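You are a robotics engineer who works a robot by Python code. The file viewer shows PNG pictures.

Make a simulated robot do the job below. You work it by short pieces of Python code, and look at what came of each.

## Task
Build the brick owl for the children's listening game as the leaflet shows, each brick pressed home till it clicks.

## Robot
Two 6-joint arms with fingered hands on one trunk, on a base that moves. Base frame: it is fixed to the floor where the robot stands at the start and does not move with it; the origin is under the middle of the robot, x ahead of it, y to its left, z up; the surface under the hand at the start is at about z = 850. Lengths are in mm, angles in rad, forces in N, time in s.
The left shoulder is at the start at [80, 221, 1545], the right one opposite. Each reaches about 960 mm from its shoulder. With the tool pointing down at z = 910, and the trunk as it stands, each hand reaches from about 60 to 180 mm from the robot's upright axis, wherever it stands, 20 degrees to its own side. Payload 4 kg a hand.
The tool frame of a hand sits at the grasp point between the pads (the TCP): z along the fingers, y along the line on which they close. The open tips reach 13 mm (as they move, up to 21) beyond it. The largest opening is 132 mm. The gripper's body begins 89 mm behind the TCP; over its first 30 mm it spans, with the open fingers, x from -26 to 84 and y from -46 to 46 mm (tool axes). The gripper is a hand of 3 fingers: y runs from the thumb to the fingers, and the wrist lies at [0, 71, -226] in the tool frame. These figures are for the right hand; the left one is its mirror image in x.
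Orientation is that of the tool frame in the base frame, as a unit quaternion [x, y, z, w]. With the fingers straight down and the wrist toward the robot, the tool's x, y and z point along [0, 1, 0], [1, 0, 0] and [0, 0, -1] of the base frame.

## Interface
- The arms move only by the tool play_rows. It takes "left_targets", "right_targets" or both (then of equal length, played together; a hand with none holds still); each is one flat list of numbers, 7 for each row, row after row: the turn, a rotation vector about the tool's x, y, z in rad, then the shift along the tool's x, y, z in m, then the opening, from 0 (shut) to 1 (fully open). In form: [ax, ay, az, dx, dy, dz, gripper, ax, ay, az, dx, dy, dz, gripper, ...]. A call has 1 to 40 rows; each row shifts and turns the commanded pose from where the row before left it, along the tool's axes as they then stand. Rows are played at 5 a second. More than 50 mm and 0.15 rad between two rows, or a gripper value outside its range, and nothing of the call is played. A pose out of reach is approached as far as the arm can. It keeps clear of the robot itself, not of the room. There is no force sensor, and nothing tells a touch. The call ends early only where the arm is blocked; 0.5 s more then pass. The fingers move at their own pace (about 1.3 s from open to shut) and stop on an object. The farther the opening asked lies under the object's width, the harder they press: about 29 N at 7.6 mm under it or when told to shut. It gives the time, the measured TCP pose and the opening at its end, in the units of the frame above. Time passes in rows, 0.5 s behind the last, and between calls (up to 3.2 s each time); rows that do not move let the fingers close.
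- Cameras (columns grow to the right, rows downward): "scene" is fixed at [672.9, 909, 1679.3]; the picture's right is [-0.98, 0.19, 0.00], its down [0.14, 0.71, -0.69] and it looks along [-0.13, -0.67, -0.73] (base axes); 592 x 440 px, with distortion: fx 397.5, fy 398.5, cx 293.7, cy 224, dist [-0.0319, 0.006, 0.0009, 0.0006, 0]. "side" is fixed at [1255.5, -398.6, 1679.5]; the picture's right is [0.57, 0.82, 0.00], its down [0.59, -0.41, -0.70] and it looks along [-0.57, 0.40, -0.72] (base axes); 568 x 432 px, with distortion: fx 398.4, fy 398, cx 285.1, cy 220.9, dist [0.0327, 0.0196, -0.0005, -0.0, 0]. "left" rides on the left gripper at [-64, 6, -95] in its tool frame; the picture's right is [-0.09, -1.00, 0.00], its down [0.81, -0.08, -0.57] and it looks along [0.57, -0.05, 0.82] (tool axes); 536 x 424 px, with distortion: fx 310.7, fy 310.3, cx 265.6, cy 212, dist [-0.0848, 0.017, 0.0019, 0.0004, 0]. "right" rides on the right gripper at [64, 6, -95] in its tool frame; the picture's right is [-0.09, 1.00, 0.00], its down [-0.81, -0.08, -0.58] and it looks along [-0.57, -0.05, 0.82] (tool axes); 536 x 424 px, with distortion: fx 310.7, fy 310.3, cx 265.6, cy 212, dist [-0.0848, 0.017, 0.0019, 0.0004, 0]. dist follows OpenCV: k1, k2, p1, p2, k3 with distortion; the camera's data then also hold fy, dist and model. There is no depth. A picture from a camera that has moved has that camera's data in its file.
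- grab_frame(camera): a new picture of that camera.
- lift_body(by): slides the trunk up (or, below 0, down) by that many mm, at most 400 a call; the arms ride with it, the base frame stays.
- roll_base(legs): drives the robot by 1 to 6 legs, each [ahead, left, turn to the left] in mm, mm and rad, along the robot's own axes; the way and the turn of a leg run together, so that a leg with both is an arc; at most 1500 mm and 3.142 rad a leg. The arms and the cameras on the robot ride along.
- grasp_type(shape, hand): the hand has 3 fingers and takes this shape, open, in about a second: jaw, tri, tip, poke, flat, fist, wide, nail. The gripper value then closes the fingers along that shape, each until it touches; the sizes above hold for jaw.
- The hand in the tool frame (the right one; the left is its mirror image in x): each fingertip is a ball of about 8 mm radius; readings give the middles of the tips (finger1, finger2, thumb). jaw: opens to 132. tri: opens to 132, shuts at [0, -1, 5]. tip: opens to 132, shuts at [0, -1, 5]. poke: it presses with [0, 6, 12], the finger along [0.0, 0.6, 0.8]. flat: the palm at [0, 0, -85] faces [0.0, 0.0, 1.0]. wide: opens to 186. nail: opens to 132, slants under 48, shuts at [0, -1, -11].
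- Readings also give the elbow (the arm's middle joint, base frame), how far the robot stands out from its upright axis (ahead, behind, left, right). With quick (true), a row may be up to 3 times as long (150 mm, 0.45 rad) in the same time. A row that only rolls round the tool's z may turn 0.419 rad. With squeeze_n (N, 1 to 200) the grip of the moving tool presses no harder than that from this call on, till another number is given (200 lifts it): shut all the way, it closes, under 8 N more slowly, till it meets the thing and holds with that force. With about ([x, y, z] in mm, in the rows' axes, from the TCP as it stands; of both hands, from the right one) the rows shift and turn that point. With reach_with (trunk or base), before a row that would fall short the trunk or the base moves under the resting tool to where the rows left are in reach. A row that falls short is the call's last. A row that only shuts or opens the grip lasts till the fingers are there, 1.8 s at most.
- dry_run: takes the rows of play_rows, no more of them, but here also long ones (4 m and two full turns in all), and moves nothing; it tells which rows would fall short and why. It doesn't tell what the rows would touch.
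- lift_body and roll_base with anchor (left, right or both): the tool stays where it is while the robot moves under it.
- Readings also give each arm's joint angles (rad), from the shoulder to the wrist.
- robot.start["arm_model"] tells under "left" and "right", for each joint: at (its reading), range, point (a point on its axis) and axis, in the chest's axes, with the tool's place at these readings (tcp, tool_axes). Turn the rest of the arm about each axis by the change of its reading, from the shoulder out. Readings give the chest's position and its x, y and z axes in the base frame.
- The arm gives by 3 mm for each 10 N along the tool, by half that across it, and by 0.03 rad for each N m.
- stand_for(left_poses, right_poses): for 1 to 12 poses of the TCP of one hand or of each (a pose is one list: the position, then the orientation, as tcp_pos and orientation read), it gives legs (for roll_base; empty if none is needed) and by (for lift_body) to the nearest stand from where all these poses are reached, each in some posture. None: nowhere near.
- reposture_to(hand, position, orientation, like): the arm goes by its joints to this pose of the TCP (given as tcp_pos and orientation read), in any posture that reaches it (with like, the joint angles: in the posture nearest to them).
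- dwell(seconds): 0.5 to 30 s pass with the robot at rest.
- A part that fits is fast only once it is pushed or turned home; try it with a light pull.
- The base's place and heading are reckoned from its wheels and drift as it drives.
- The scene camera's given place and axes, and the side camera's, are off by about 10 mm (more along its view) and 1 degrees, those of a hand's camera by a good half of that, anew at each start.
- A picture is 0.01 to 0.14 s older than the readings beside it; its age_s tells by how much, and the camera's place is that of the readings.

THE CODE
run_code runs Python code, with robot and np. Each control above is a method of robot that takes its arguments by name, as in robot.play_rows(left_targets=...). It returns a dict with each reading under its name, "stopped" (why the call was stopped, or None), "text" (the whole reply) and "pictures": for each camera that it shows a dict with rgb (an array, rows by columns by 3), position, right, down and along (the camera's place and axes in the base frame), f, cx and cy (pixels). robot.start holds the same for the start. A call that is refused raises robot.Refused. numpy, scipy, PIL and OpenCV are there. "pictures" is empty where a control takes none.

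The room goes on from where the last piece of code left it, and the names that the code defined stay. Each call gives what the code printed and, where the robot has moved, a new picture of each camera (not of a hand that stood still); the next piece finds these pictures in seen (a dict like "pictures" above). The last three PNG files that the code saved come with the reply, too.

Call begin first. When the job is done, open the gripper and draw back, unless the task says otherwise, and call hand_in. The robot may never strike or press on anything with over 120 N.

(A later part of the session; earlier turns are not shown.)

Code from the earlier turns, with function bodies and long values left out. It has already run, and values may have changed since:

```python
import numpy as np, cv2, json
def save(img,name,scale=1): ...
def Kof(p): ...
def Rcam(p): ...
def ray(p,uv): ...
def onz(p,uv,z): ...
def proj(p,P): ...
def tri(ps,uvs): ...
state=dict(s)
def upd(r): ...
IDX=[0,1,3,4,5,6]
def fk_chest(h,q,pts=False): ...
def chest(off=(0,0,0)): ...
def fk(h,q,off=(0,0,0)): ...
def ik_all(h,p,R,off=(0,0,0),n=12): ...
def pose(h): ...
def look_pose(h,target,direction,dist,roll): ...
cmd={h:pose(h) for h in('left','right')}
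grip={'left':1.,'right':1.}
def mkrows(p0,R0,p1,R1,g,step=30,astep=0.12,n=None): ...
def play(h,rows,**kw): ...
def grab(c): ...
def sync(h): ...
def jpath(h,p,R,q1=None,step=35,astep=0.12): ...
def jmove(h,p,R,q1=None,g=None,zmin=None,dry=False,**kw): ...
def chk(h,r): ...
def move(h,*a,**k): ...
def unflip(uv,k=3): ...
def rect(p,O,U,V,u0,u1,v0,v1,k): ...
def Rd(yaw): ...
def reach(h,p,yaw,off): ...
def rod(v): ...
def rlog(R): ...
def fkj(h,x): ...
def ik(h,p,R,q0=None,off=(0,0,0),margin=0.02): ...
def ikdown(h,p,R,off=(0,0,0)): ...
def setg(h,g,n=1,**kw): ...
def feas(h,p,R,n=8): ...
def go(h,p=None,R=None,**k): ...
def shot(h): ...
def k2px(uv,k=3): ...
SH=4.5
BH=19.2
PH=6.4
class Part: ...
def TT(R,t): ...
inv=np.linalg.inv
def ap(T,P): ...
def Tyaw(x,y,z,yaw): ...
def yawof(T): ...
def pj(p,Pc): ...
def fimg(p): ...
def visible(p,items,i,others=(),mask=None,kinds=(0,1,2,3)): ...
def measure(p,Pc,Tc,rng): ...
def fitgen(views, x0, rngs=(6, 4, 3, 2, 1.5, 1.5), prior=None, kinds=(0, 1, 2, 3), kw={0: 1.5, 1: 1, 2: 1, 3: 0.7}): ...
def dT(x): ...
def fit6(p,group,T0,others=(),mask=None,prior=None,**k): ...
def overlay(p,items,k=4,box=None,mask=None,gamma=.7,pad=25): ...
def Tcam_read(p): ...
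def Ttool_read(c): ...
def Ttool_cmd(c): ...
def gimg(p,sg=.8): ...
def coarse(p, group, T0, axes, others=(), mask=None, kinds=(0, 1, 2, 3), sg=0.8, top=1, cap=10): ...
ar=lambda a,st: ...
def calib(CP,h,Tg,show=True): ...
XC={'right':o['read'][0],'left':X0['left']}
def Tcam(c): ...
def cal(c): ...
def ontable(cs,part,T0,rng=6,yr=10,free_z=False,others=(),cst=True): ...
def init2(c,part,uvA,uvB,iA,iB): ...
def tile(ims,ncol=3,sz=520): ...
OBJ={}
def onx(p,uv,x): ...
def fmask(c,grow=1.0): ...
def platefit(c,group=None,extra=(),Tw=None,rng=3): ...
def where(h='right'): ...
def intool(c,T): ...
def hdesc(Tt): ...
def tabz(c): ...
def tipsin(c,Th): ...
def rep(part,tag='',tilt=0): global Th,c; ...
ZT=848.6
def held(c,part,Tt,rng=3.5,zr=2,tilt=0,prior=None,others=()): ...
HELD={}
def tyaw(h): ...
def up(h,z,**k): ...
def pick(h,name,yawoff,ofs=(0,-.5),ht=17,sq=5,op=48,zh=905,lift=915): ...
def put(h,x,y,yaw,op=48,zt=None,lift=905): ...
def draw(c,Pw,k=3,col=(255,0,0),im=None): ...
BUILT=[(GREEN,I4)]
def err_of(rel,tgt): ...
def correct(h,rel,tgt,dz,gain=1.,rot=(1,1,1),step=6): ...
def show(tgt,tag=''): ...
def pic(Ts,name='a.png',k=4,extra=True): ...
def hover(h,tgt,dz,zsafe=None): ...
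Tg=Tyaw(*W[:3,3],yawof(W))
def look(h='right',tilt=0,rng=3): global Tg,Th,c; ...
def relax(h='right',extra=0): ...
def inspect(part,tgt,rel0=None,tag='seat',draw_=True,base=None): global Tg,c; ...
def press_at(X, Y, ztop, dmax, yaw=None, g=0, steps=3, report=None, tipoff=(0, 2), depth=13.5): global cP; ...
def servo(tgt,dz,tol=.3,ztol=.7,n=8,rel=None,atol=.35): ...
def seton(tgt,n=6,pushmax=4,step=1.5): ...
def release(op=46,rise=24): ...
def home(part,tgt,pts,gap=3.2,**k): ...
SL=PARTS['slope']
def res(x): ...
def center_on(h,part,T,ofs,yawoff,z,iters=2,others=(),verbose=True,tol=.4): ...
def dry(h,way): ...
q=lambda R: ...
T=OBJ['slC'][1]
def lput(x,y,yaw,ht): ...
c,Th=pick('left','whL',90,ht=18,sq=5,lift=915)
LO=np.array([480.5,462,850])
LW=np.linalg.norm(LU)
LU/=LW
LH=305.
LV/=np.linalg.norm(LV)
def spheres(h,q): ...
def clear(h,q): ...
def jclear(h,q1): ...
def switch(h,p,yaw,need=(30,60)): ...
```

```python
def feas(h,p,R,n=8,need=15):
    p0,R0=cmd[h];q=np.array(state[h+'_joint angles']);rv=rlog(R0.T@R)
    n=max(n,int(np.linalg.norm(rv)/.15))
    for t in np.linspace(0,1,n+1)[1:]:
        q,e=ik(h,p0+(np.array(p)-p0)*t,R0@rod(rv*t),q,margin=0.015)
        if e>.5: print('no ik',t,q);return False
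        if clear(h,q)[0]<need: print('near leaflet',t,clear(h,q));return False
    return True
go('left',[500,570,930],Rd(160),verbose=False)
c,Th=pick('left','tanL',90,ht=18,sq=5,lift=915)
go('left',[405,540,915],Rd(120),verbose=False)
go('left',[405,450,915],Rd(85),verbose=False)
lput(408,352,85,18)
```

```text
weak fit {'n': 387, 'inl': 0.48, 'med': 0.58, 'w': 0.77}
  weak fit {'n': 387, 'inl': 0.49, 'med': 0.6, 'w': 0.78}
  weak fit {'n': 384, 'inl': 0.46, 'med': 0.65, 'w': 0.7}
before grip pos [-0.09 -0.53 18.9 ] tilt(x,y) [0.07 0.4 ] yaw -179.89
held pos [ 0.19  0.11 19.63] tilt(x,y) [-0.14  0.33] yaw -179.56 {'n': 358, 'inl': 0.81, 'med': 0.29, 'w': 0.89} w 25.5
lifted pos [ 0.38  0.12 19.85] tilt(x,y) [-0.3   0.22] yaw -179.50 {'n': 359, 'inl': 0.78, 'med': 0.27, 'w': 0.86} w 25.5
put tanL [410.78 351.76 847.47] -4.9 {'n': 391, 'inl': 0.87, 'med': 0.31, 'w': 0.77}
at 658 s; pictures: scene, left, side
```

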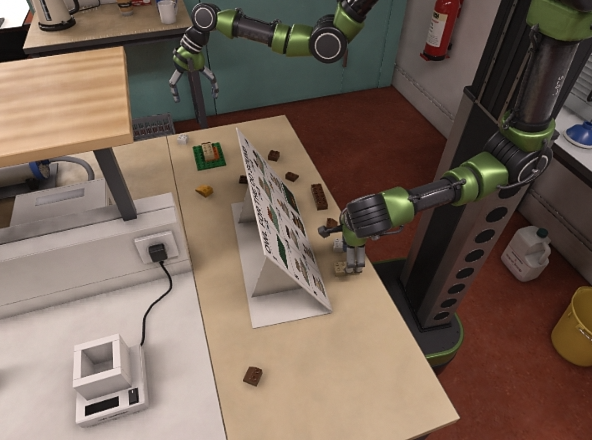

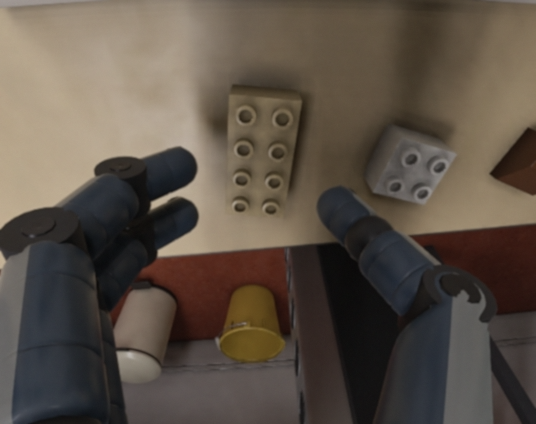

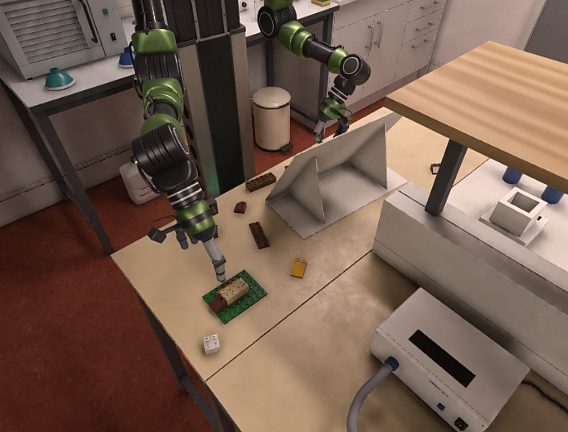

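```python
go('left',[405,470,915],Rd(100),verbose=False);go('left',[450,590,920],Rd(135),verbose=False)
T=OBJ['slD'][1]
go('left',[T[0,3],T[1,3],905],Rd(yawof(T)+180),g=52/132,hold=2,verbose=False)
T,Tt,c=center_on('left',SL,T,(0,0),180,882,iters=2)
T,Tt,c=center_on('left',SL,T,(0,0),180,865.5,iters=1)
setg('left',26/132,n=4,squeeze_n=2)
c=shot('left');Th,info=held(c,SL,Tt,tilt=2);print(hdesc(Th),info,c['w'],c['tcp'])
for p,y in[((650,600),135),((610,615),115),((585,620),95)]:
    go('left',[p[0],p[1],865.3],Rd(y),step=8,astep=.06,verbose=False,hold=1)
    c=shot('left');Th,info=held(c,SL,Th,tilt=2);print(hdesc(Th),info,c['w'],c['tcp'])
    assert np.hypot(Th[0,3],Th[1,3])<6
T=Ttool_read(c)@Th;OBJ['slD'][1]=Tyaw(T[0,3],T[1,3],ZT,yawof(T))
setg('left',50/132);up('left',905,step=10,hold=1)
```

```text
z 903.4 in tool [-2.12 -0.51 54.79] dyaw -1.34 0.67 0.77
  weak fit {'n': 199, 'inl': 0.64, 'med': 0.4, 'w': 0.56}
 z 879.2 in tool [ 0.1   2.42 30.6 ] dyaw -0.71 0.64 0.56
  weak fit {'n': 199, 'inl': 0.68, 'med': 0.37, 'w': 0.55}
 z 879.8 in tool [ 0.93 -0.05 31.2 ] dyaw -0.41 0.68 0.55
  weak fit {'n': 199, 'inl': 0.6, 'med': 0.43, 'w': 0.58}
 z 879.8 in tool [ 0.88  0.06 31.2 ] dyaw 0.57 0.6 0.58
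 z 865.8 in tool [ 1.37 -0.15 17.2 ] dyaw 0.39 0.67 0.72
pos [ 2.26  0.31 18.28] tilt(x,y) [-0.52  0.33] yaw -90.67 {'n': 174, 'inl': 0.92, 'med': 0.22, 'w': 0.72} 31.9 [683.7 582.1 865.5]
pos [ 2.31  0.32 18.58] tilt(x,y) [-0.82 -0.1 ] yaw -90.59 {'n': 172, 'inl': 0.9, 'med': 0.19, 'w': 0.69} 29.1 [650.2 600.9 864.8]
pos [ 2.12 -0.14 18.59] tilt(x,y) [-0.92  0.06] yaw -91.08 {'n': 171, 'inl': 0.95, 'med': 0.21, 'w': 0.71} 28.1 [609.2 616.6 864.5]
pos [ 2.01 -0.12 18.4 ] tilt(x,y) [-0.8  -0.09] yaw -91.17 {'n': 171, 'inl': 0.94, 'med': 0.22, 'w': 0.98} 28.1 [586.6 621.2 865.8]
at 676 s; pictures: scene, left, side
```

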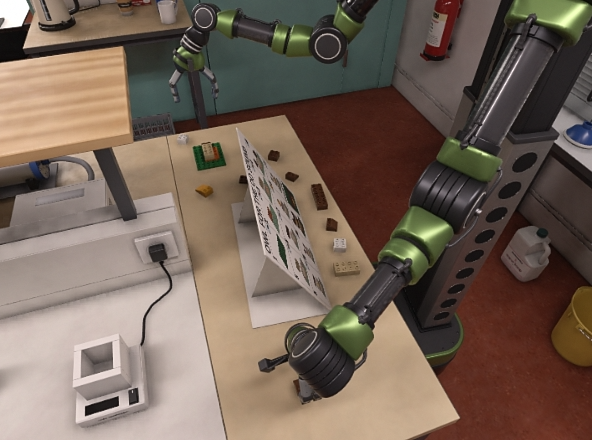

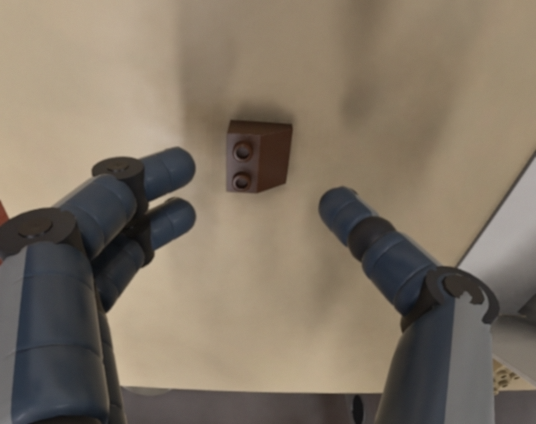

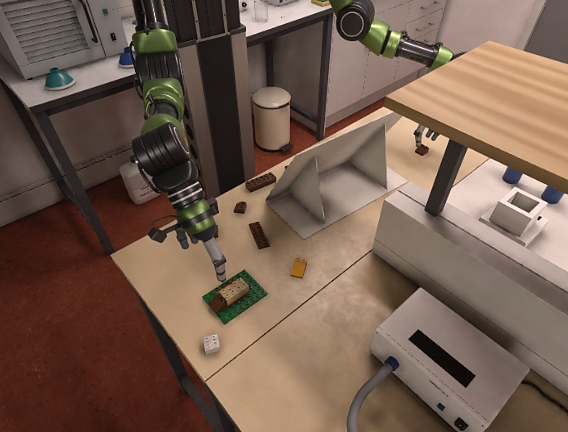

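```python
print(OBJ['slD'][1][:3,3],yawof(OBJ['slD'][1]))
c,Th=pick('left','slD',270,ofs=(3,-.5),ht=17.5,sq=5,lift=915)
go('left',[430,570,915],Rd(130),verbose=False)
go('left',[405,490,915],Rd(90),verbose=False)
lput(405,432,88,17.5)
up('left',930);go('left',[400,560,960],Rd(120),verbose=False);go('left',[380,680,1090],Rd(160),verbose=False)
print(state['left_elbow'])
```

```text
[584.65 620.81 848.6 ] -83.29498542129511
before grip pos [ 3.17 -0.76 17.41] tilt(x,y) [0.18 0.34] yaw 0.35
held pos [ 4.99  0.83 19.33] tilt(x,y) [-1.32  0.36] yaw 0.94 {'n': 163, 'inl': 0.88, 'med': 0.27, 'w': 0.87} w 27.6
lifted pos [ 5.12  0.76 19.5 ] tilt(x,y) [-1.39  0.47] yaw 0.92 {'n': 163, 'inl': 0.87, 'med': 0.23, 'w': 1.01} w 27.6
put slD [405.32 432.28 845.67] 177.2 {'n': 210, 'inl': 0.88, 'med': 0.21, 'w': 0.98}
[176.8, 421.1, 1180.7]
at 702 s; pictures: scene, left, side
```

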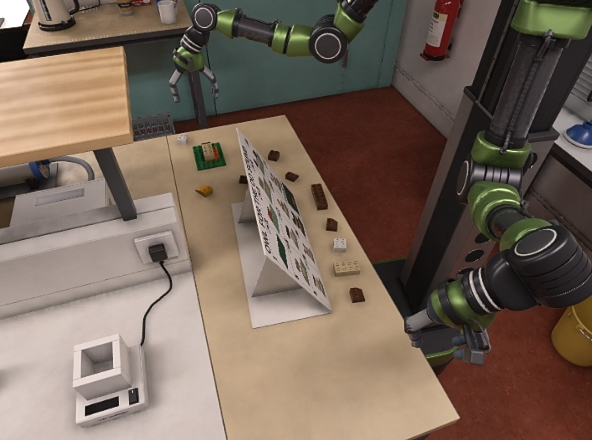

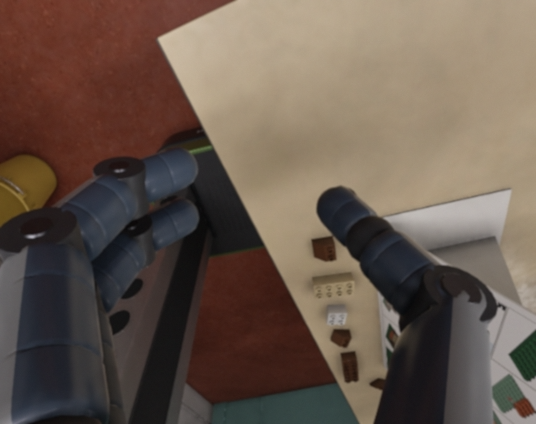

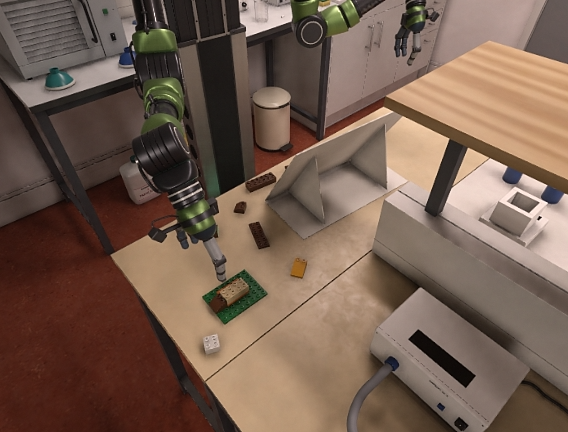

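```python
r=upd(robot.lift_body(by=-90));sync('left');sync('right')
for n in('slC','whL','tanL','slD'): OBJ[n][1][2,3]=ZT
go('right',[560,-120,950],Rd(215),g=48/132,verbose=False)
go('right',[430,0,930],Rd(245),verbose=False)
print(dry('right',[([410,195,915],Rd(250)),([410,195,866],Rd(250)),([408,271,866],Rd(256)),([410,352,866],Rd(265)),([405,432,866],Rd(267))]))
for p,y in[((410,195,866),250),((408,271,866),256),((410,352,866),265),((405,432,866),267)]:
    q1,e=ikdown('right',p,Rd(y));print(p,y,round(e,2),q1,clear('right',q1))
```

```text
every row is in reach
right fingertips at the last pose, as now bent (base frame): [[419.0, 400.0, 856.0], [395.0, 401.0, 856.0], [411.0, 466.0, 857.0]]
(410, 195, 866) 250 0.0 [-0.7  -0.22  0.    1.9   0.37 -1.08  2.54] (np.float64(47.684667037055775), np.float64(-9.599922834085874))
(408, 271, 866) 256 0.0 [-0.85 -0.07  0.    1.76  0.34 -1.07  2.59] (np.float64(45.34950058067187), np.float64(-9.600625785600869))
(410, 352, 866) 265 0.0 [-0.95  0.12  0.    1.55  0.38 -1.07  2.52] (np.float64(39.3433069174617), np.float64(-9.60071443404172))
(405, 432, 866) 267 0.0 [-1.05  0.3   0.    1.3   0.36 -0.99  2.57] (np.float64(41.497527399625994), np.float64(-9.600780679239051))
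at 708 s; pictures: scene, right, left, side
```

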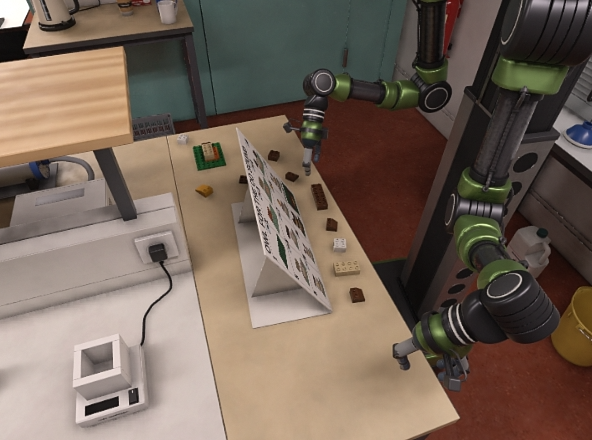

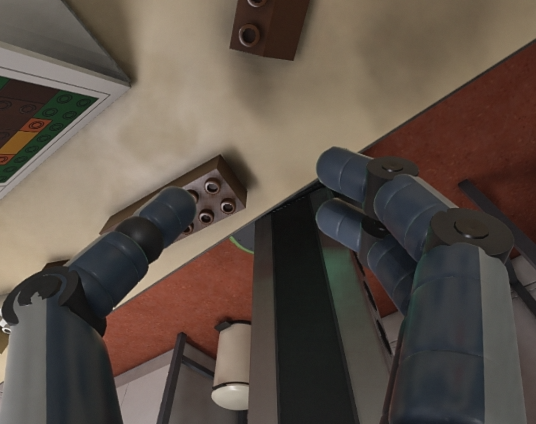

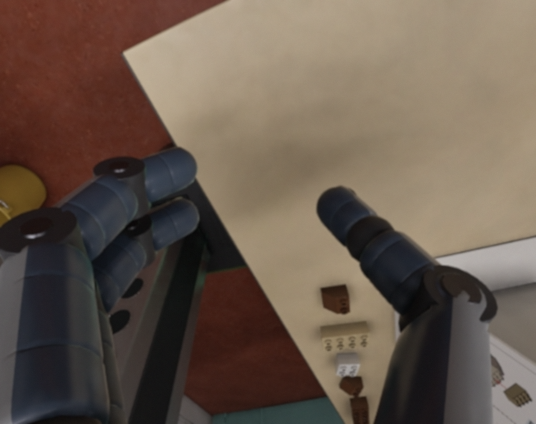

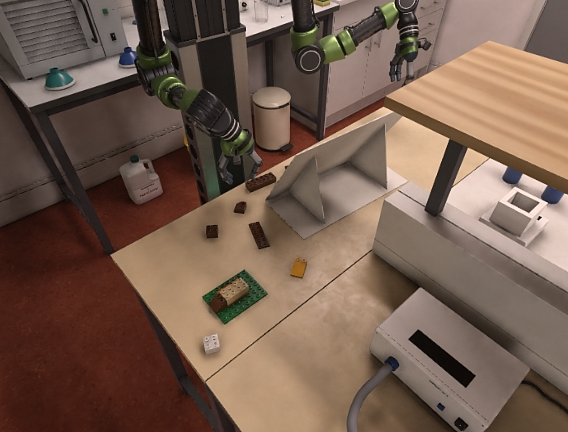

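```python
def tomodel():
    go('right',[420,20,925],Rd(240),verbose=False,step=25);go('right',[560,-120,max(930,zclear())],Rd(210),verbose=False,step=25)
def torow():
    go('right',[560,-120,cmd['right'][0][2]],Rd(215),g=48/132,verbose=False);go('right',[420,20,925],Rd(245),verbose=False)
def zclear(): return ZT+max(b[2,3]+a.h for a,b in BUILT)+SH+22+14
c,Th=pick('right','slC',90,ofs=(-2,-.5),ht=20,sq=5,lift=920)
tomodel()
tgt=Tyaw(48,0,PH,0);tout=Tyaw(51,0,PH,0)
hover('right',tout,36)
rel,Ts=show(tout)
pic(Ts)
```

```text
before grip pos [-1.53 -0.63 19.62] tilt(x,y) [-0.12  0.39] yaw 179.93
held pos [-1.67  0.24 20.1 ] tilt(x,y) [-0.96  2.69] yaw 178.27 {'n': 165, 'inl': 0.85, 'med': 0.29, 'w': 1.01} w 27.9
lifted pos [-0.96  0.25 19.98] tilt(x,y) [-2.66  3.11] yaw 178.13 {'n': 163, 'inl': 0.87, 'med': 0.19, 'w': 0.94} w 27.8
 err [-1.16  0.08 32.01] deg [-4.01  5.7   0.66] inl 0.84 0.93 n 936 w 28.5 inhand [-0.29 -0.08 20.42] push -2.4
at 726 s; pictures: scene, right, side, a.png
```

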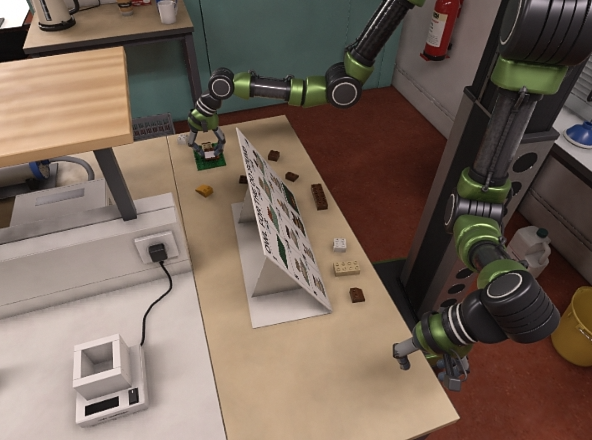

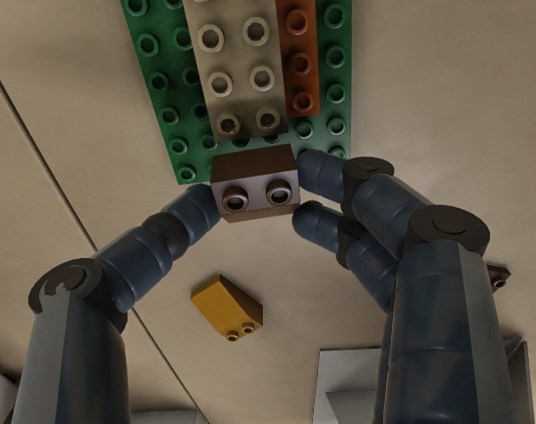

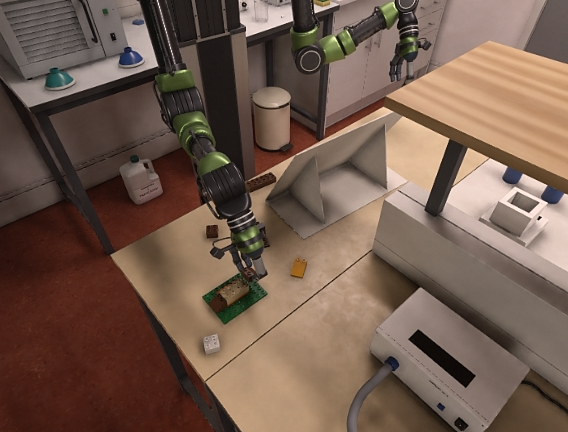

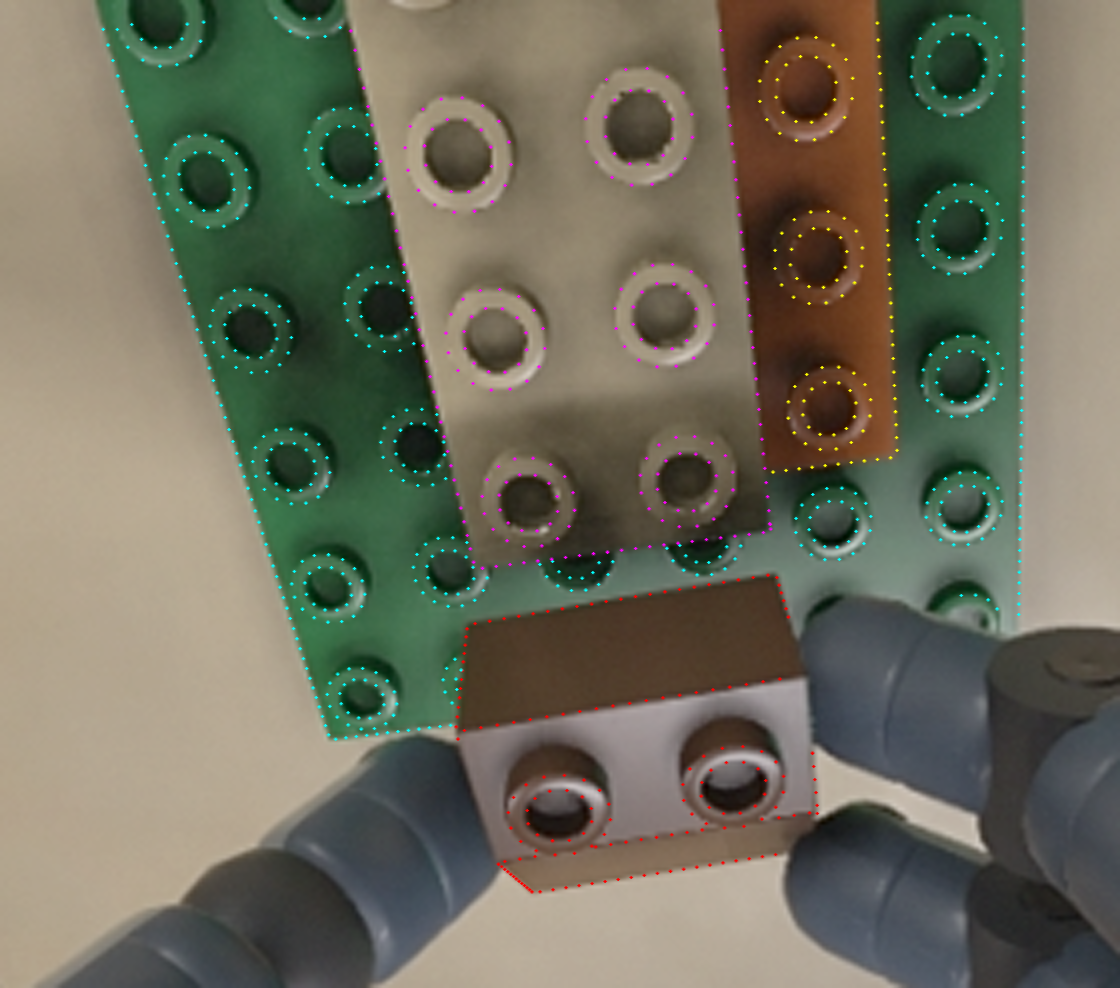

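```python
go('right',[630,-170,cmd['right'][0][2]],verbose=False,step=25)
up('right',885,step=20)
rep(SL,'before put',tilt=4);HELD['right']=('slC',Th)
put('right',630,-170,187)
c,Th=pick('right','slC',90,ofs=(-3.2,-.5),ht=19.2,sq=3,lift=915)
upd(robot.dwell(seconds=3));rep(SL,'after 3 s',tilt=2);HELD['right']=('slC',Th)
```

```text
before put pos [-0.18 -0.1  20.45] tilt(x,y) [-5.7   4.04] yaw 177.28 0.81 w 28.6 cmd z 885.0 881.1 [[-13.5, 22.7, 15.6], [10.8, 20.0, 18.3], [-3.1, -22.9, 14.4]]
put slC [ 629.73 -170.1   846.93] 98.9 {'n': 212, 'inl': 0.89, 'med': 0.19, 'w': 1.21}
before grip pos [-2.82 -0.33 18.67] tilt(x,y) [ 0.21 -0.06] yaw -180.00
held pos [-2.65  0.43 18.82] tilt(x,y) [1.05 1.  ] yaw 179.20 {'n': 169, 'inl': 0.83, 'med': 0.28, 'w': 1.16} w 27.9
lifted pos [-2.66  0.42 18.89] tilt(x,y) [0.89 1.2 ] yaw 179.28 {'n': 169, 'inl': 0.85, 'med': 0.25, 'w': 1.19} w 27.9
after 3 s pos [-2.66  0.42 18.89] tilt(x,y) [0.92 1.2 ] yaw 179.26 0.85 w 27.9 cmd z 915.0 913.7 [[-14.0, 22.4, 15.2], [9.6, 22.6, 14.1], [-2.6, -22.8, 14.6]]
at 744 s; pictures: scene, right, side
```

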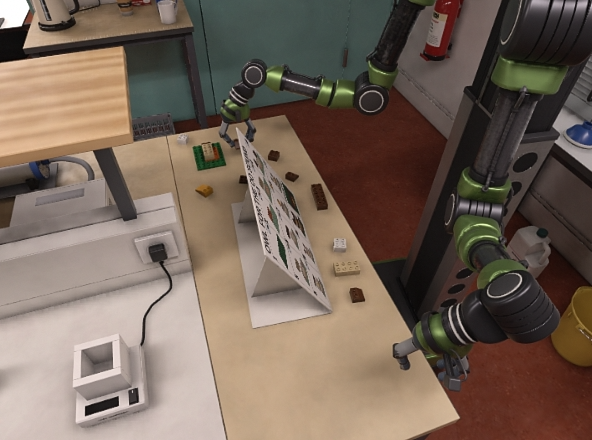

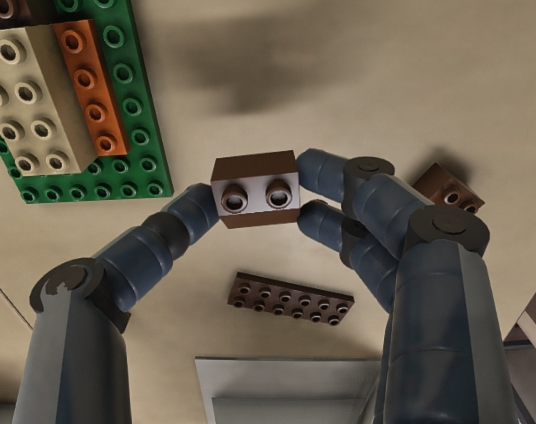

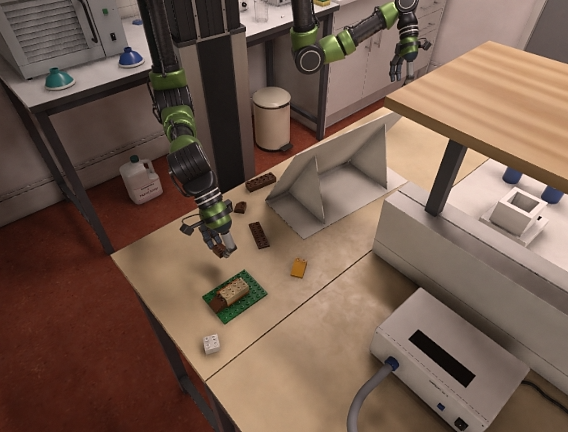

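```python
def look(h='right',tilt=0,rng=3):
    global Tg,c,Th
    name,Th=HELD[h];part=OBJ[name][0];X=XC[h];c=shot(h)
    Ts,i2=platefit(c,BUILT,extra=[(part,inv(X)@Th)],rng=rng)
    Th,i1=held(c,part,Th,rng=1.5,zr=1,tilt=tilt,others=[(a,Ts@b) for a,b in BUILT]);HELD[h]=(name,Th)
    W=Tcam(c)@Ts
    if i2['inl']>.75 and i2['w']>.7 and abs(W[2,3]-ZT)<3: Tg=Tyaw(W[0,3],W[1,3],ZT,yawof(W))
    else: print('?? base fit',W[:3,3],i2)
    i2['z']=W[2,3]
    return inv(Ts)@inv(X)@Th,Ts,i1,i2
tout=Tyaw(52.5,0,PH,0)
hover('right',tout,38,zsafe=zclear()+3)
rel,Ts=show(tout)
correct('right',rel,tout,30,rot=(1,.5,1));rel,Ts=show(tout)
rel,Ts=servo(tout,20,rel=rel,tol=1,ztol=1.5,atol=.7)
rel,Ts=servo(tout,8,rel=rel,tol=1,ztol=1.2,atol=.7)
t2=Tyaw(49.5,-.15,PH,0)
rel,Ts=servo(t2,6.5,rel=rel,tol=.6,atol=.6,n=4)
pic(Ts)
```

```text
err [-1.42  0.83 35.03] deg [-1.4  -0.45 -0.08] inl 0.86 0.95 n 952 w 27.9 inhand [-2.63  0.39 18.95] push -2.9
 err [ 0.6  -0.65 30.88] deg [-0.16 -0.28 -0.02] inl 0.84 0.94 n 941 w 27.9 inhand [-2.59  0.43 18.89] push -1.8
servo err [ 0.47  0.38 18.84] deg [-0.09 -0.32 -0.11] inl 0.86 0.94 n 896 w 27.9 inhand [-2.94  0.28 19.39] push -2.7
servo err [ 0.2  -0.41  7.87] deg [ 0.07 -0.66 -0.17] inl 0.88 0.93 n 837 w 27.9 inhand [-3.49  0.18 20.04] push -1.9
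servo err [ 0.63 -0.7   5.99] deg [-0.11 -0.72 -0.25] inl 0.9 0.93 n 833 w 27.9 inhand [-3.71  0.13 20.32] push -1.7
servo err [0.48 0.49 6.3 ] deg [-0.2  -0.76 -0.29] inl 0.93 0.92 n 842 w 27.9 inhand [-3.66  0.13 20.27] push -1.1
at 751 s; pictures: scene, right, side, a.png
```

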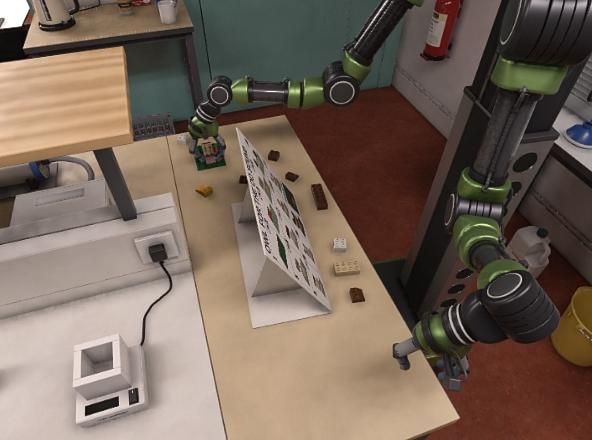

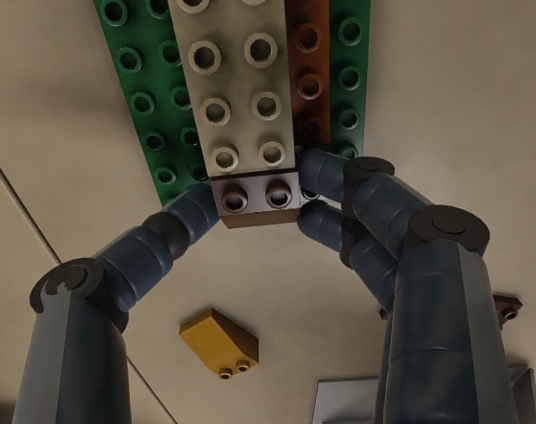

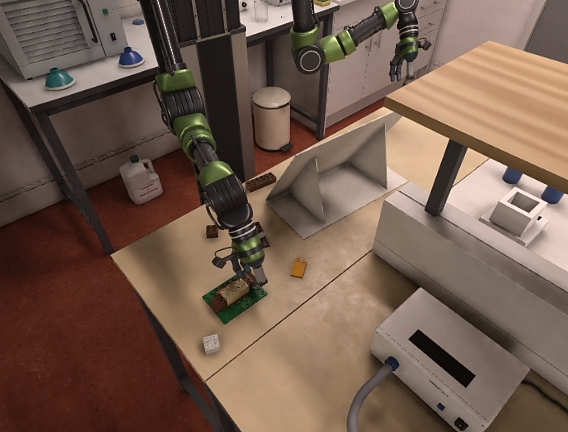

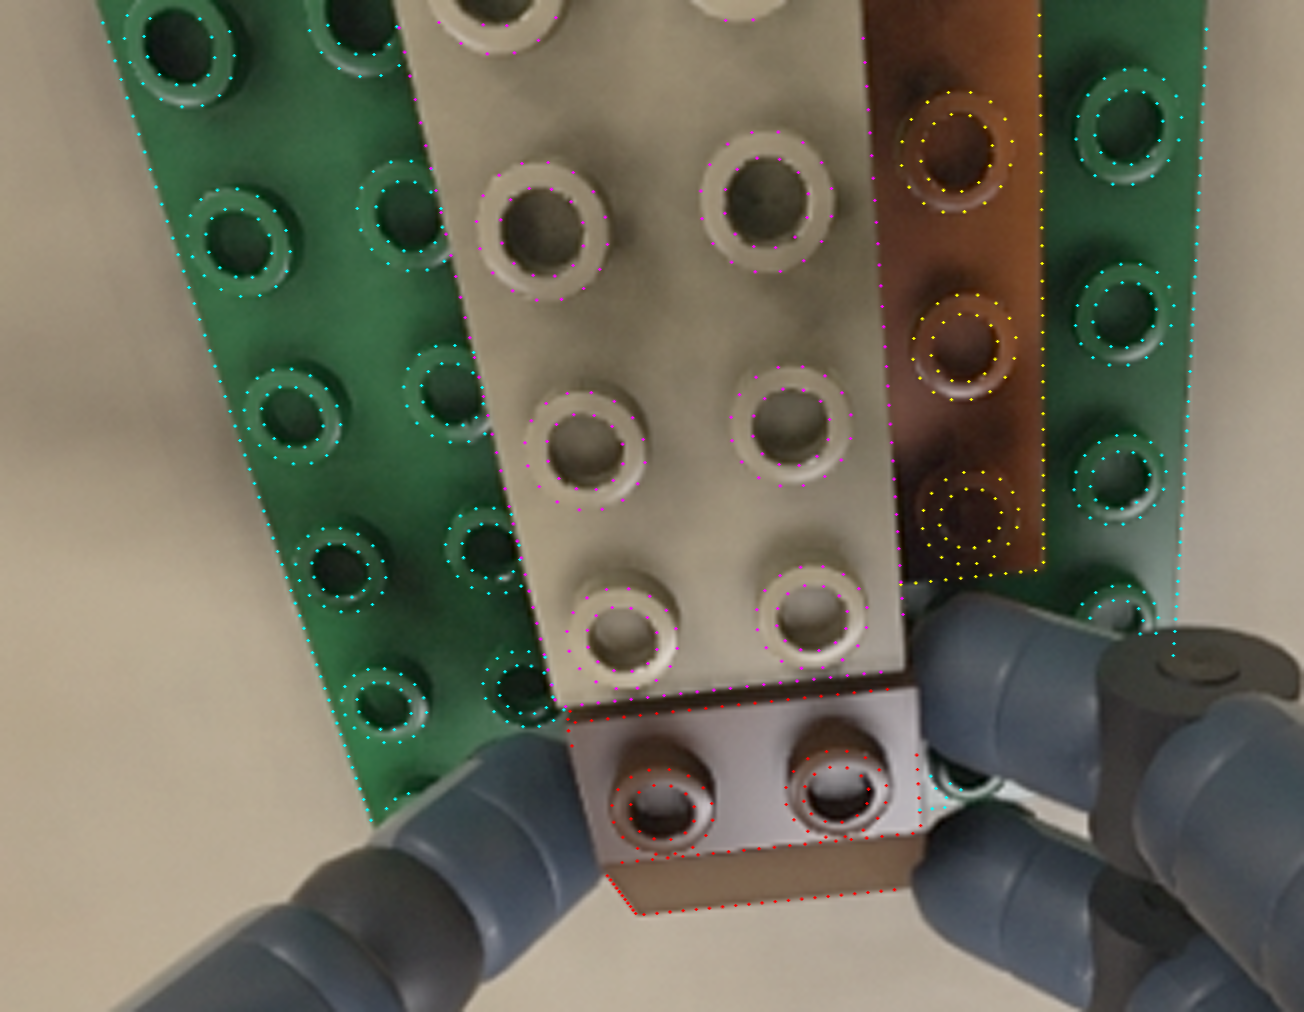

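```python
t2=Tyaw(49.3,-.1,PH,0)
rel,Ts=servo(t2,5.2,rel=rel,tol=.45,atol=.6,n=4)
rel,Ts=seton(tgt,pushmax=2,n=7)
pic(Ts)
```

```text
servo err [0.64 0.05 5.52] deg [-0.37 -1.08 -0.23] inl 0.91 0.94 n 839 w 27.9 inhand [-3.87  0.11 20.39] push -1.7
servo err [-2.19  0.85  8.69] deg [ 0.71 -0.75  0.26] inl 0.9 0.93 n 835 w 27.9 inhand [-0.98  1.01 16.62] push -2.2
Traceback (most recent call last):
  File "code80", line 3, in <module>
    rel,Ts=servo(t2,5.2,rel=rel,tol=.45,atol=.6,n=4)
           ~~~~~^^^^^^^^^^^^^^^^^^^^^^^^^^^^^^^^^^^^
  File "code60", line 10, in servo
    assert np.linalg.norm(HELD['right'][1][:3,3]-h0)<1.8,'slipped'
           ^^^^^^^^^^^^^^^^^^^^^^^^^^^^^^^^^^^^^^^^^^^^^
AssertionError: slipped
at 752 s; pictures: scene, side
```

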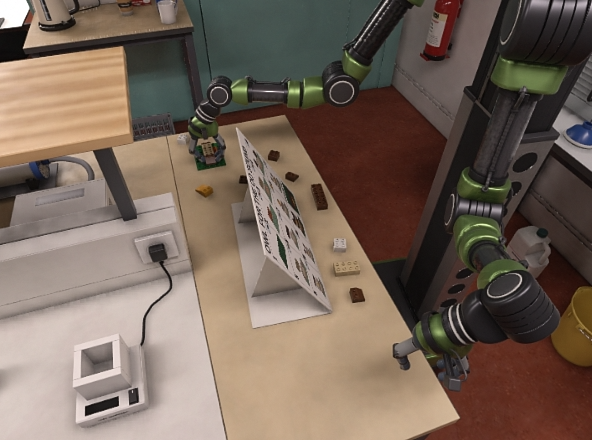

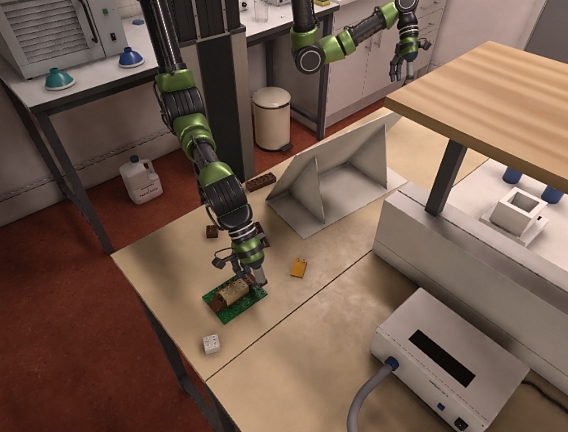

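```python
PINZ=None
_held=held
def held(c,part,Tt,**k):
    T,info=_held(c,part,Tt,**k)
    if PINZ is not None:
        o=XC[c['hand']][:3,3];P=ap(T,[[0,0,part.h]])[0];d=P-o;T=T.copy();T[:3,3]+=d*(PINZ-T[2,3])/d[2]
    return T,info
PINZ=18.9
Th=HELD['right'][1].copy();Th[:3,3]=[-2.6,.43,18.9];HELD['right']=('slC',Th)
rel,Ts=show(tgt)
t2=Tyaw(48.4,-.1,PH,0)
rel,Ts=servo(t2,5.6,rel=rel,tol=.45,atol=.6,n=3)
rel,Ts=seton(tgt,pushmax=1.5,n=6)
pic(Ts)
```

```text
err [ 0.91 -0.02  6.38] deg [-0.38 -0.93 -0.22] inl 0.9 0.93 n 834 w 27.9 inhand [-2.82  0.22 18.9 ] push -2.2
servo err [0.4  0.11 5.14] deg [-0.06 -0.96  0.12] inl 0.91 0.94 n 829 w 27.8 inhand [-2.71  0.45 18.9 ] push -3.1
set err [0.87 0.35 4.2 ] deg [0.44 1.04 0.31] inl 0.9 0.94 n 817 w 27.9 inhand [-2.5   0.67 18.9 ] push -1.9
set err [ 1.29 -0.08  2.61] deg [-0.02 -0.   -0.06] inl 0.93 0.93 n 807 w 27.9 inhand [-2.49  0.41 18.9 ] push -1.7
set err [1.46 0.01 2.03] deg [0.14 0.02 0.19] inl 0.95 0.93 n 801 w 28.2 inhand [-2.56  0.57 18.9 ] push -1.5
set err [ 1.8  -0.13  1.37] deg [0.01 0.1  0.07] inl 0.94 0.92 n 799 w 27.9 inhand [-2.76  0.64 18.9 ] push -0.5
set err [ 2.09 -0.16  0.88] deg [-0.18  0.1   0.16] inl 0.93 0.94 n 794 w 28.9 inhand [-3.03  1.34 18.9 ] push 1.4
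set err [ 2.07 -0.14  0.92] deg [-0.06  0.07  0.01] inl 0.91 0.94 n 794 w 28.5 inhand [-3.02  1.4  18.9 ] push 2.9
at 756 s; pictures: scene, right, side, a.png
```

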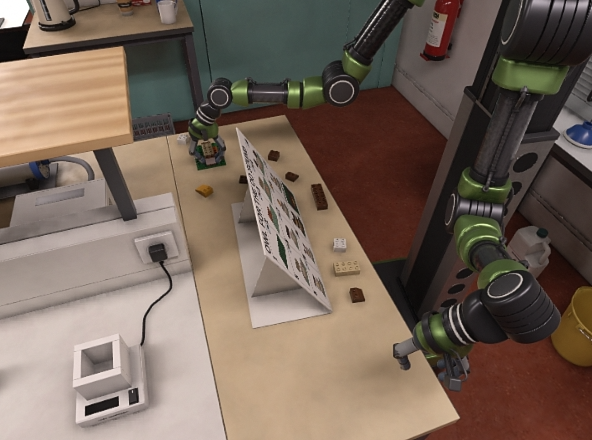

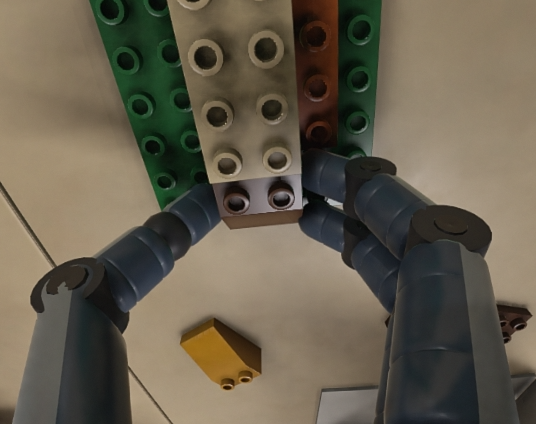

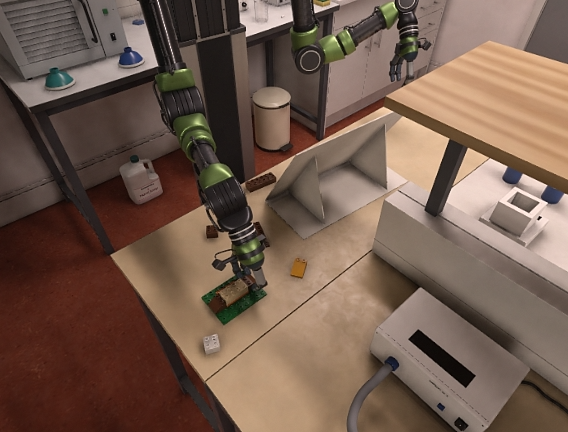

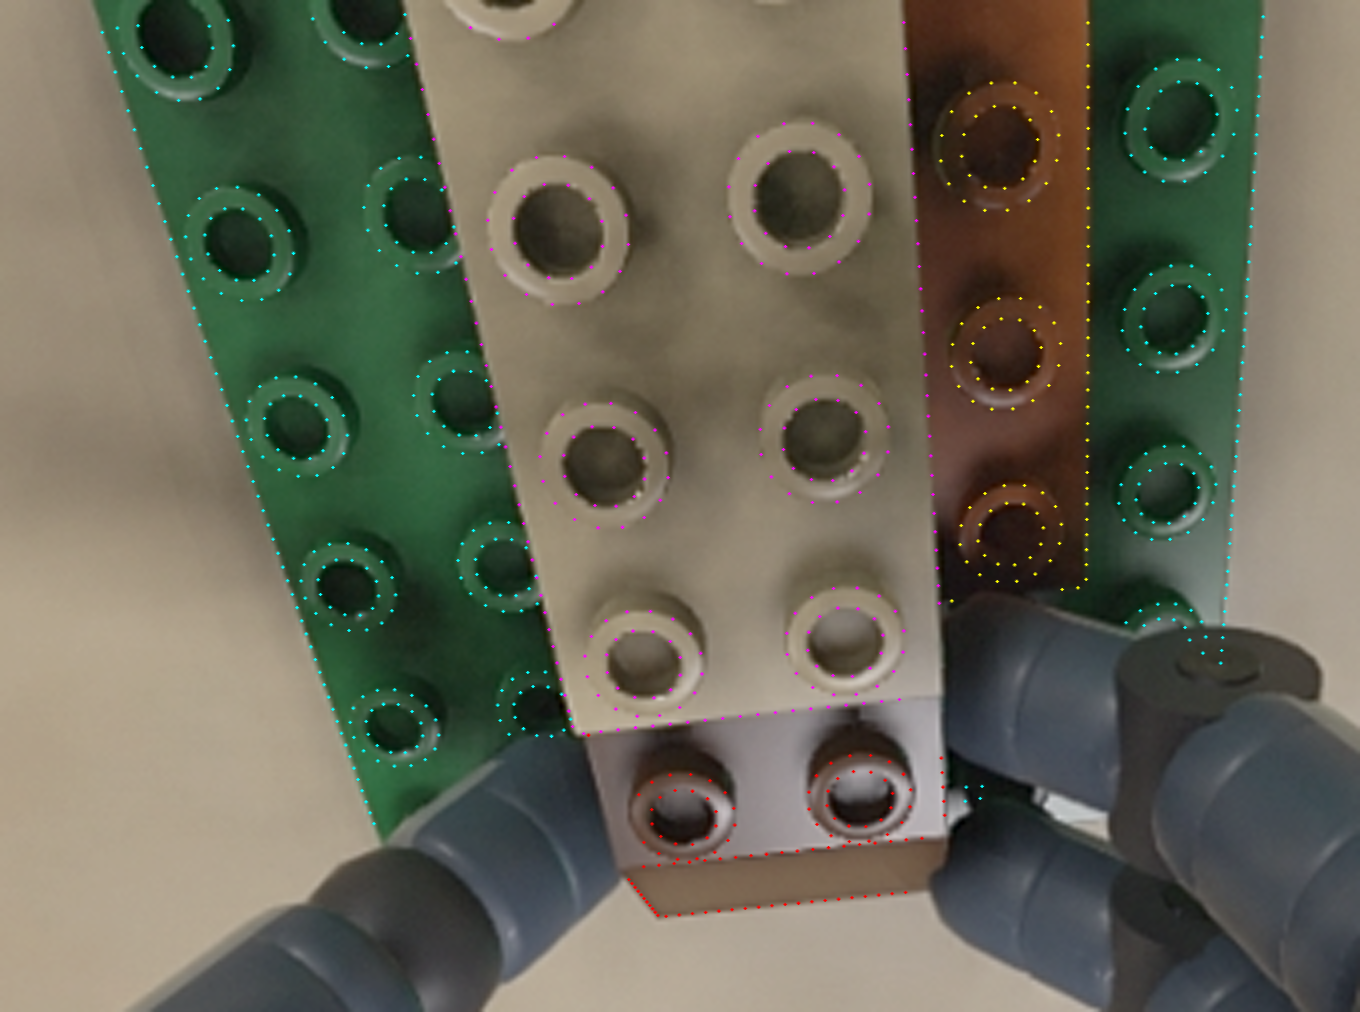

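```python
PINZ=None
release(rise=30);setg('right',100/132)
rel=inspect(SL,tgt,rel0=Tyaw(48,0,PH+3,0))
e,w=err_of(rel,tgt);assert abs(e[1])<1 and abs(e[0]+.75*(e[2]-3))<1.5 and np.abs(w).max()<2.5
rel=home(SL,tgt,[(44.5,0,13)],tipoff=(12,3),depth=12)
```

```text
seat err [0.9  0.02 2.27] deg [0.46 0.28 0.11] corner gaps [2.22 2.07 2.48 2.33] inl 0.95 0.94 base z 848.9
   push 3.7 tcp z 892.6 [[12.3, 2.6, 4.1], [-12.2, 3.7, 4.0], [-0.1, -2.8, 2.8]]
   push 4.9 tcp z 888.8 [[12.5, 2.9, 2.9], [-12.2, 3.7, 4.0], [-0.3, -3.3, 1.8]]
   push 9.9 tcp z 888.8 [[12.5, 2.9, 2.9], [-12.2, 3.7, 4.0], [-0.3, -3.3, 1.8]]
   push 12.6 tcp z 888.4 [[12.5, 2.9, 2.9], [-12.2, 3.7, 4.0], [-0.3, -3.3, 1.8]]
seat err [ 0.66  0.04 -0.68] deg [ 0.1  -0.64  0.27] corner gaps [-0.88 -0.53 -0.83 -0.47] inl 0.94 0.93 base z 849.5
at 776 s; pictures: scene, right, side, a.png
```

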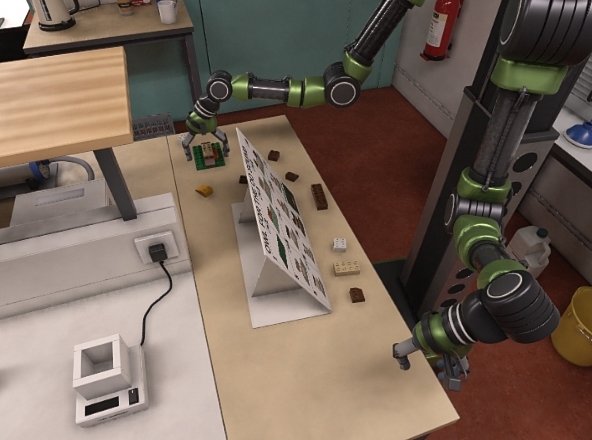

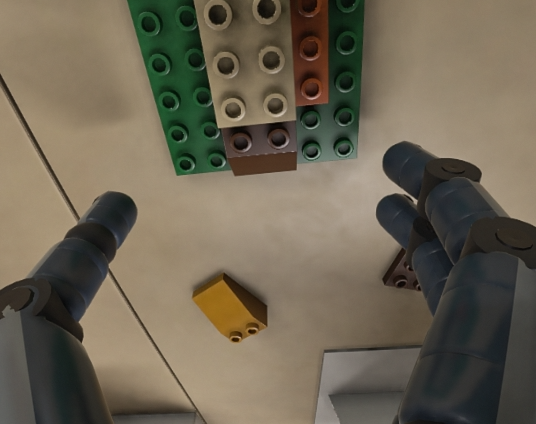

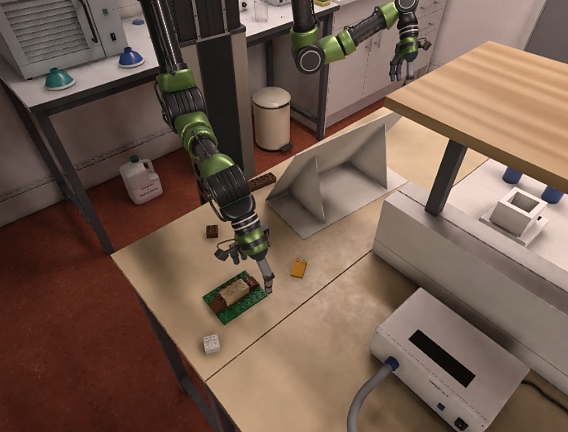

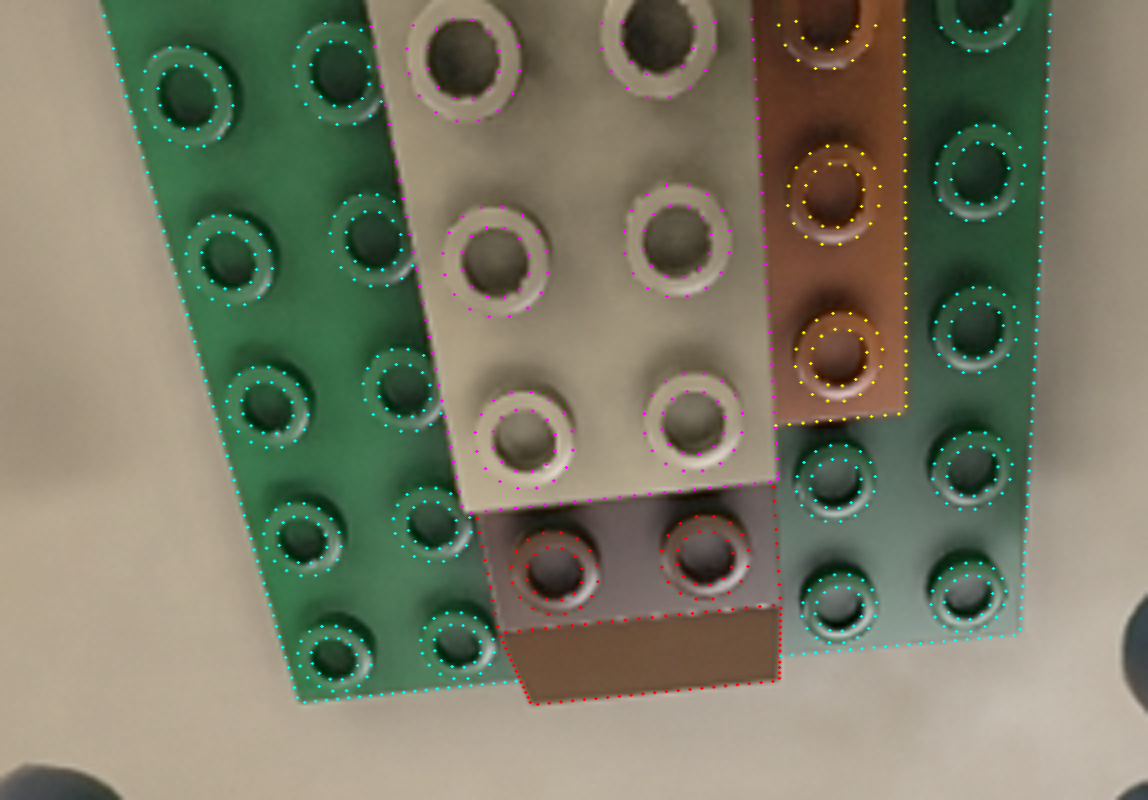

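```python
BUILT.append((SL,tgt))
up('right',935);torow()
go('right',[410,200,920],Rd(255),verbose=False)
c,Th=pick('right','tanL',270,ht=19,sq=8,lift=920)
go('right',[410,200,920],Rd(255),verbose=False,step=25)
tomodel()
tgt=Tyaw(0,0,2*PH+BH,180);tb=Tyaw(.3,-.15,2*PH+BH,180)
hover('right',tgt,18,zsafe=zclear()+3)
rel,Ts=show(tb)
correct('right',rel,tb,11,rot=(1,.7,1));rel,Ts=show(tb)
rel,Ts=servo(tb,6.3,rel=rel,tol=.5,atol=.5,n=5)
rel,Ts=seton(tgt,pushmax=3,n=7)
pic(Ts)
```

```text
before grip pos [ 0.1  -0.64 18.68] tilt(x,y) [-0.1   0.17] yaw 0.42
held pos [ 0.08 -0.13 17.93] tilt(x,y) [-0.06  0.75] yaw 1.06 {'n': 349, 'inl': 0.89, 'med': 0.22, 'w': 0.91} w 27.8
lifted pos [ 0.12 -0.22 17.81] tilt(x,y) [0.02 0.97] yaw 1.10 {'n': 350, 'inl': 0.92, 'med': 0.21, 'w': 0.95} w 27.8
 err [-2.13  0.7  15.33] deg [-1.05  0.71 -0.02] inl 0.91 0.84 n 974 w 27.0 inhand [ 0.38 -0.52 18.12] push -1.4
 err [ 0.43 -0.24 10.98] deg [-0.13  0.4  -0.05] inl 0.91 0.9 n 962 w 27.0 inhand [ 0.42 -0.53 18.09] push -2.2
servo err [ 0.04 -0.08  6.49] deg [-0.05  0.38 -0.06] inl 0.9 0.87 n 960 w 27.0 inhand [ 0.42 -0.53 18.08] push -0.9
set err [ 0.01 -0.05  3.64] deg [ 0.06 -0.33 -0.03] inl 0.92 0.88 n 989 w 27.0 inhand [ 0.24 -0.48 18.01] push -3.8
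set err [ 0.51 -0.15  3.39] deg [-0.04  0.01 -0.06] inl 0.92 0.87 n 976 w 27.0 inhand [ 0.4  -0.48 17.9 ] push -2.6
set err [ 0.54 -0.18  3.25] deg [-0.12 -0.08 -0.05] inl 0.92 0.9 n 977 w 27.0 inhand [ 0.42 -0.44 17.68] push -1.4
set err [ 0.55 -0.16  3.1 ] deg [-0.25  0.04 -0.07] inl 0.91 0.91 n 976 w 27.0 inhand [ 0.5  -0.49 17.5 ] push -0.1
set err [ 0.51 -0.17  3.03] deg [-0.17  0.14 -0.05] inl 0.92 0.91 n 973 w 27.1 inhand [ 0.59 -0.31 17.21] push 0.5
set err [ 0.56 -0.13  2.94] deg [ 0.05  0.06 -0.04] inl 0.9 0.92 n 981 w 28.1 inhand [ 0.53 -0.33 16.77] push 1.5
set err [ 0.52 -0.09  2.87] deg [ 0.1   0.06 -0.05] inl 0.92 0.9 n 983 w 28.3 inhand [ 0.59 -0.28 15.91] push 2.9
at 807 s; pictures: scene, right, side, a.png
```

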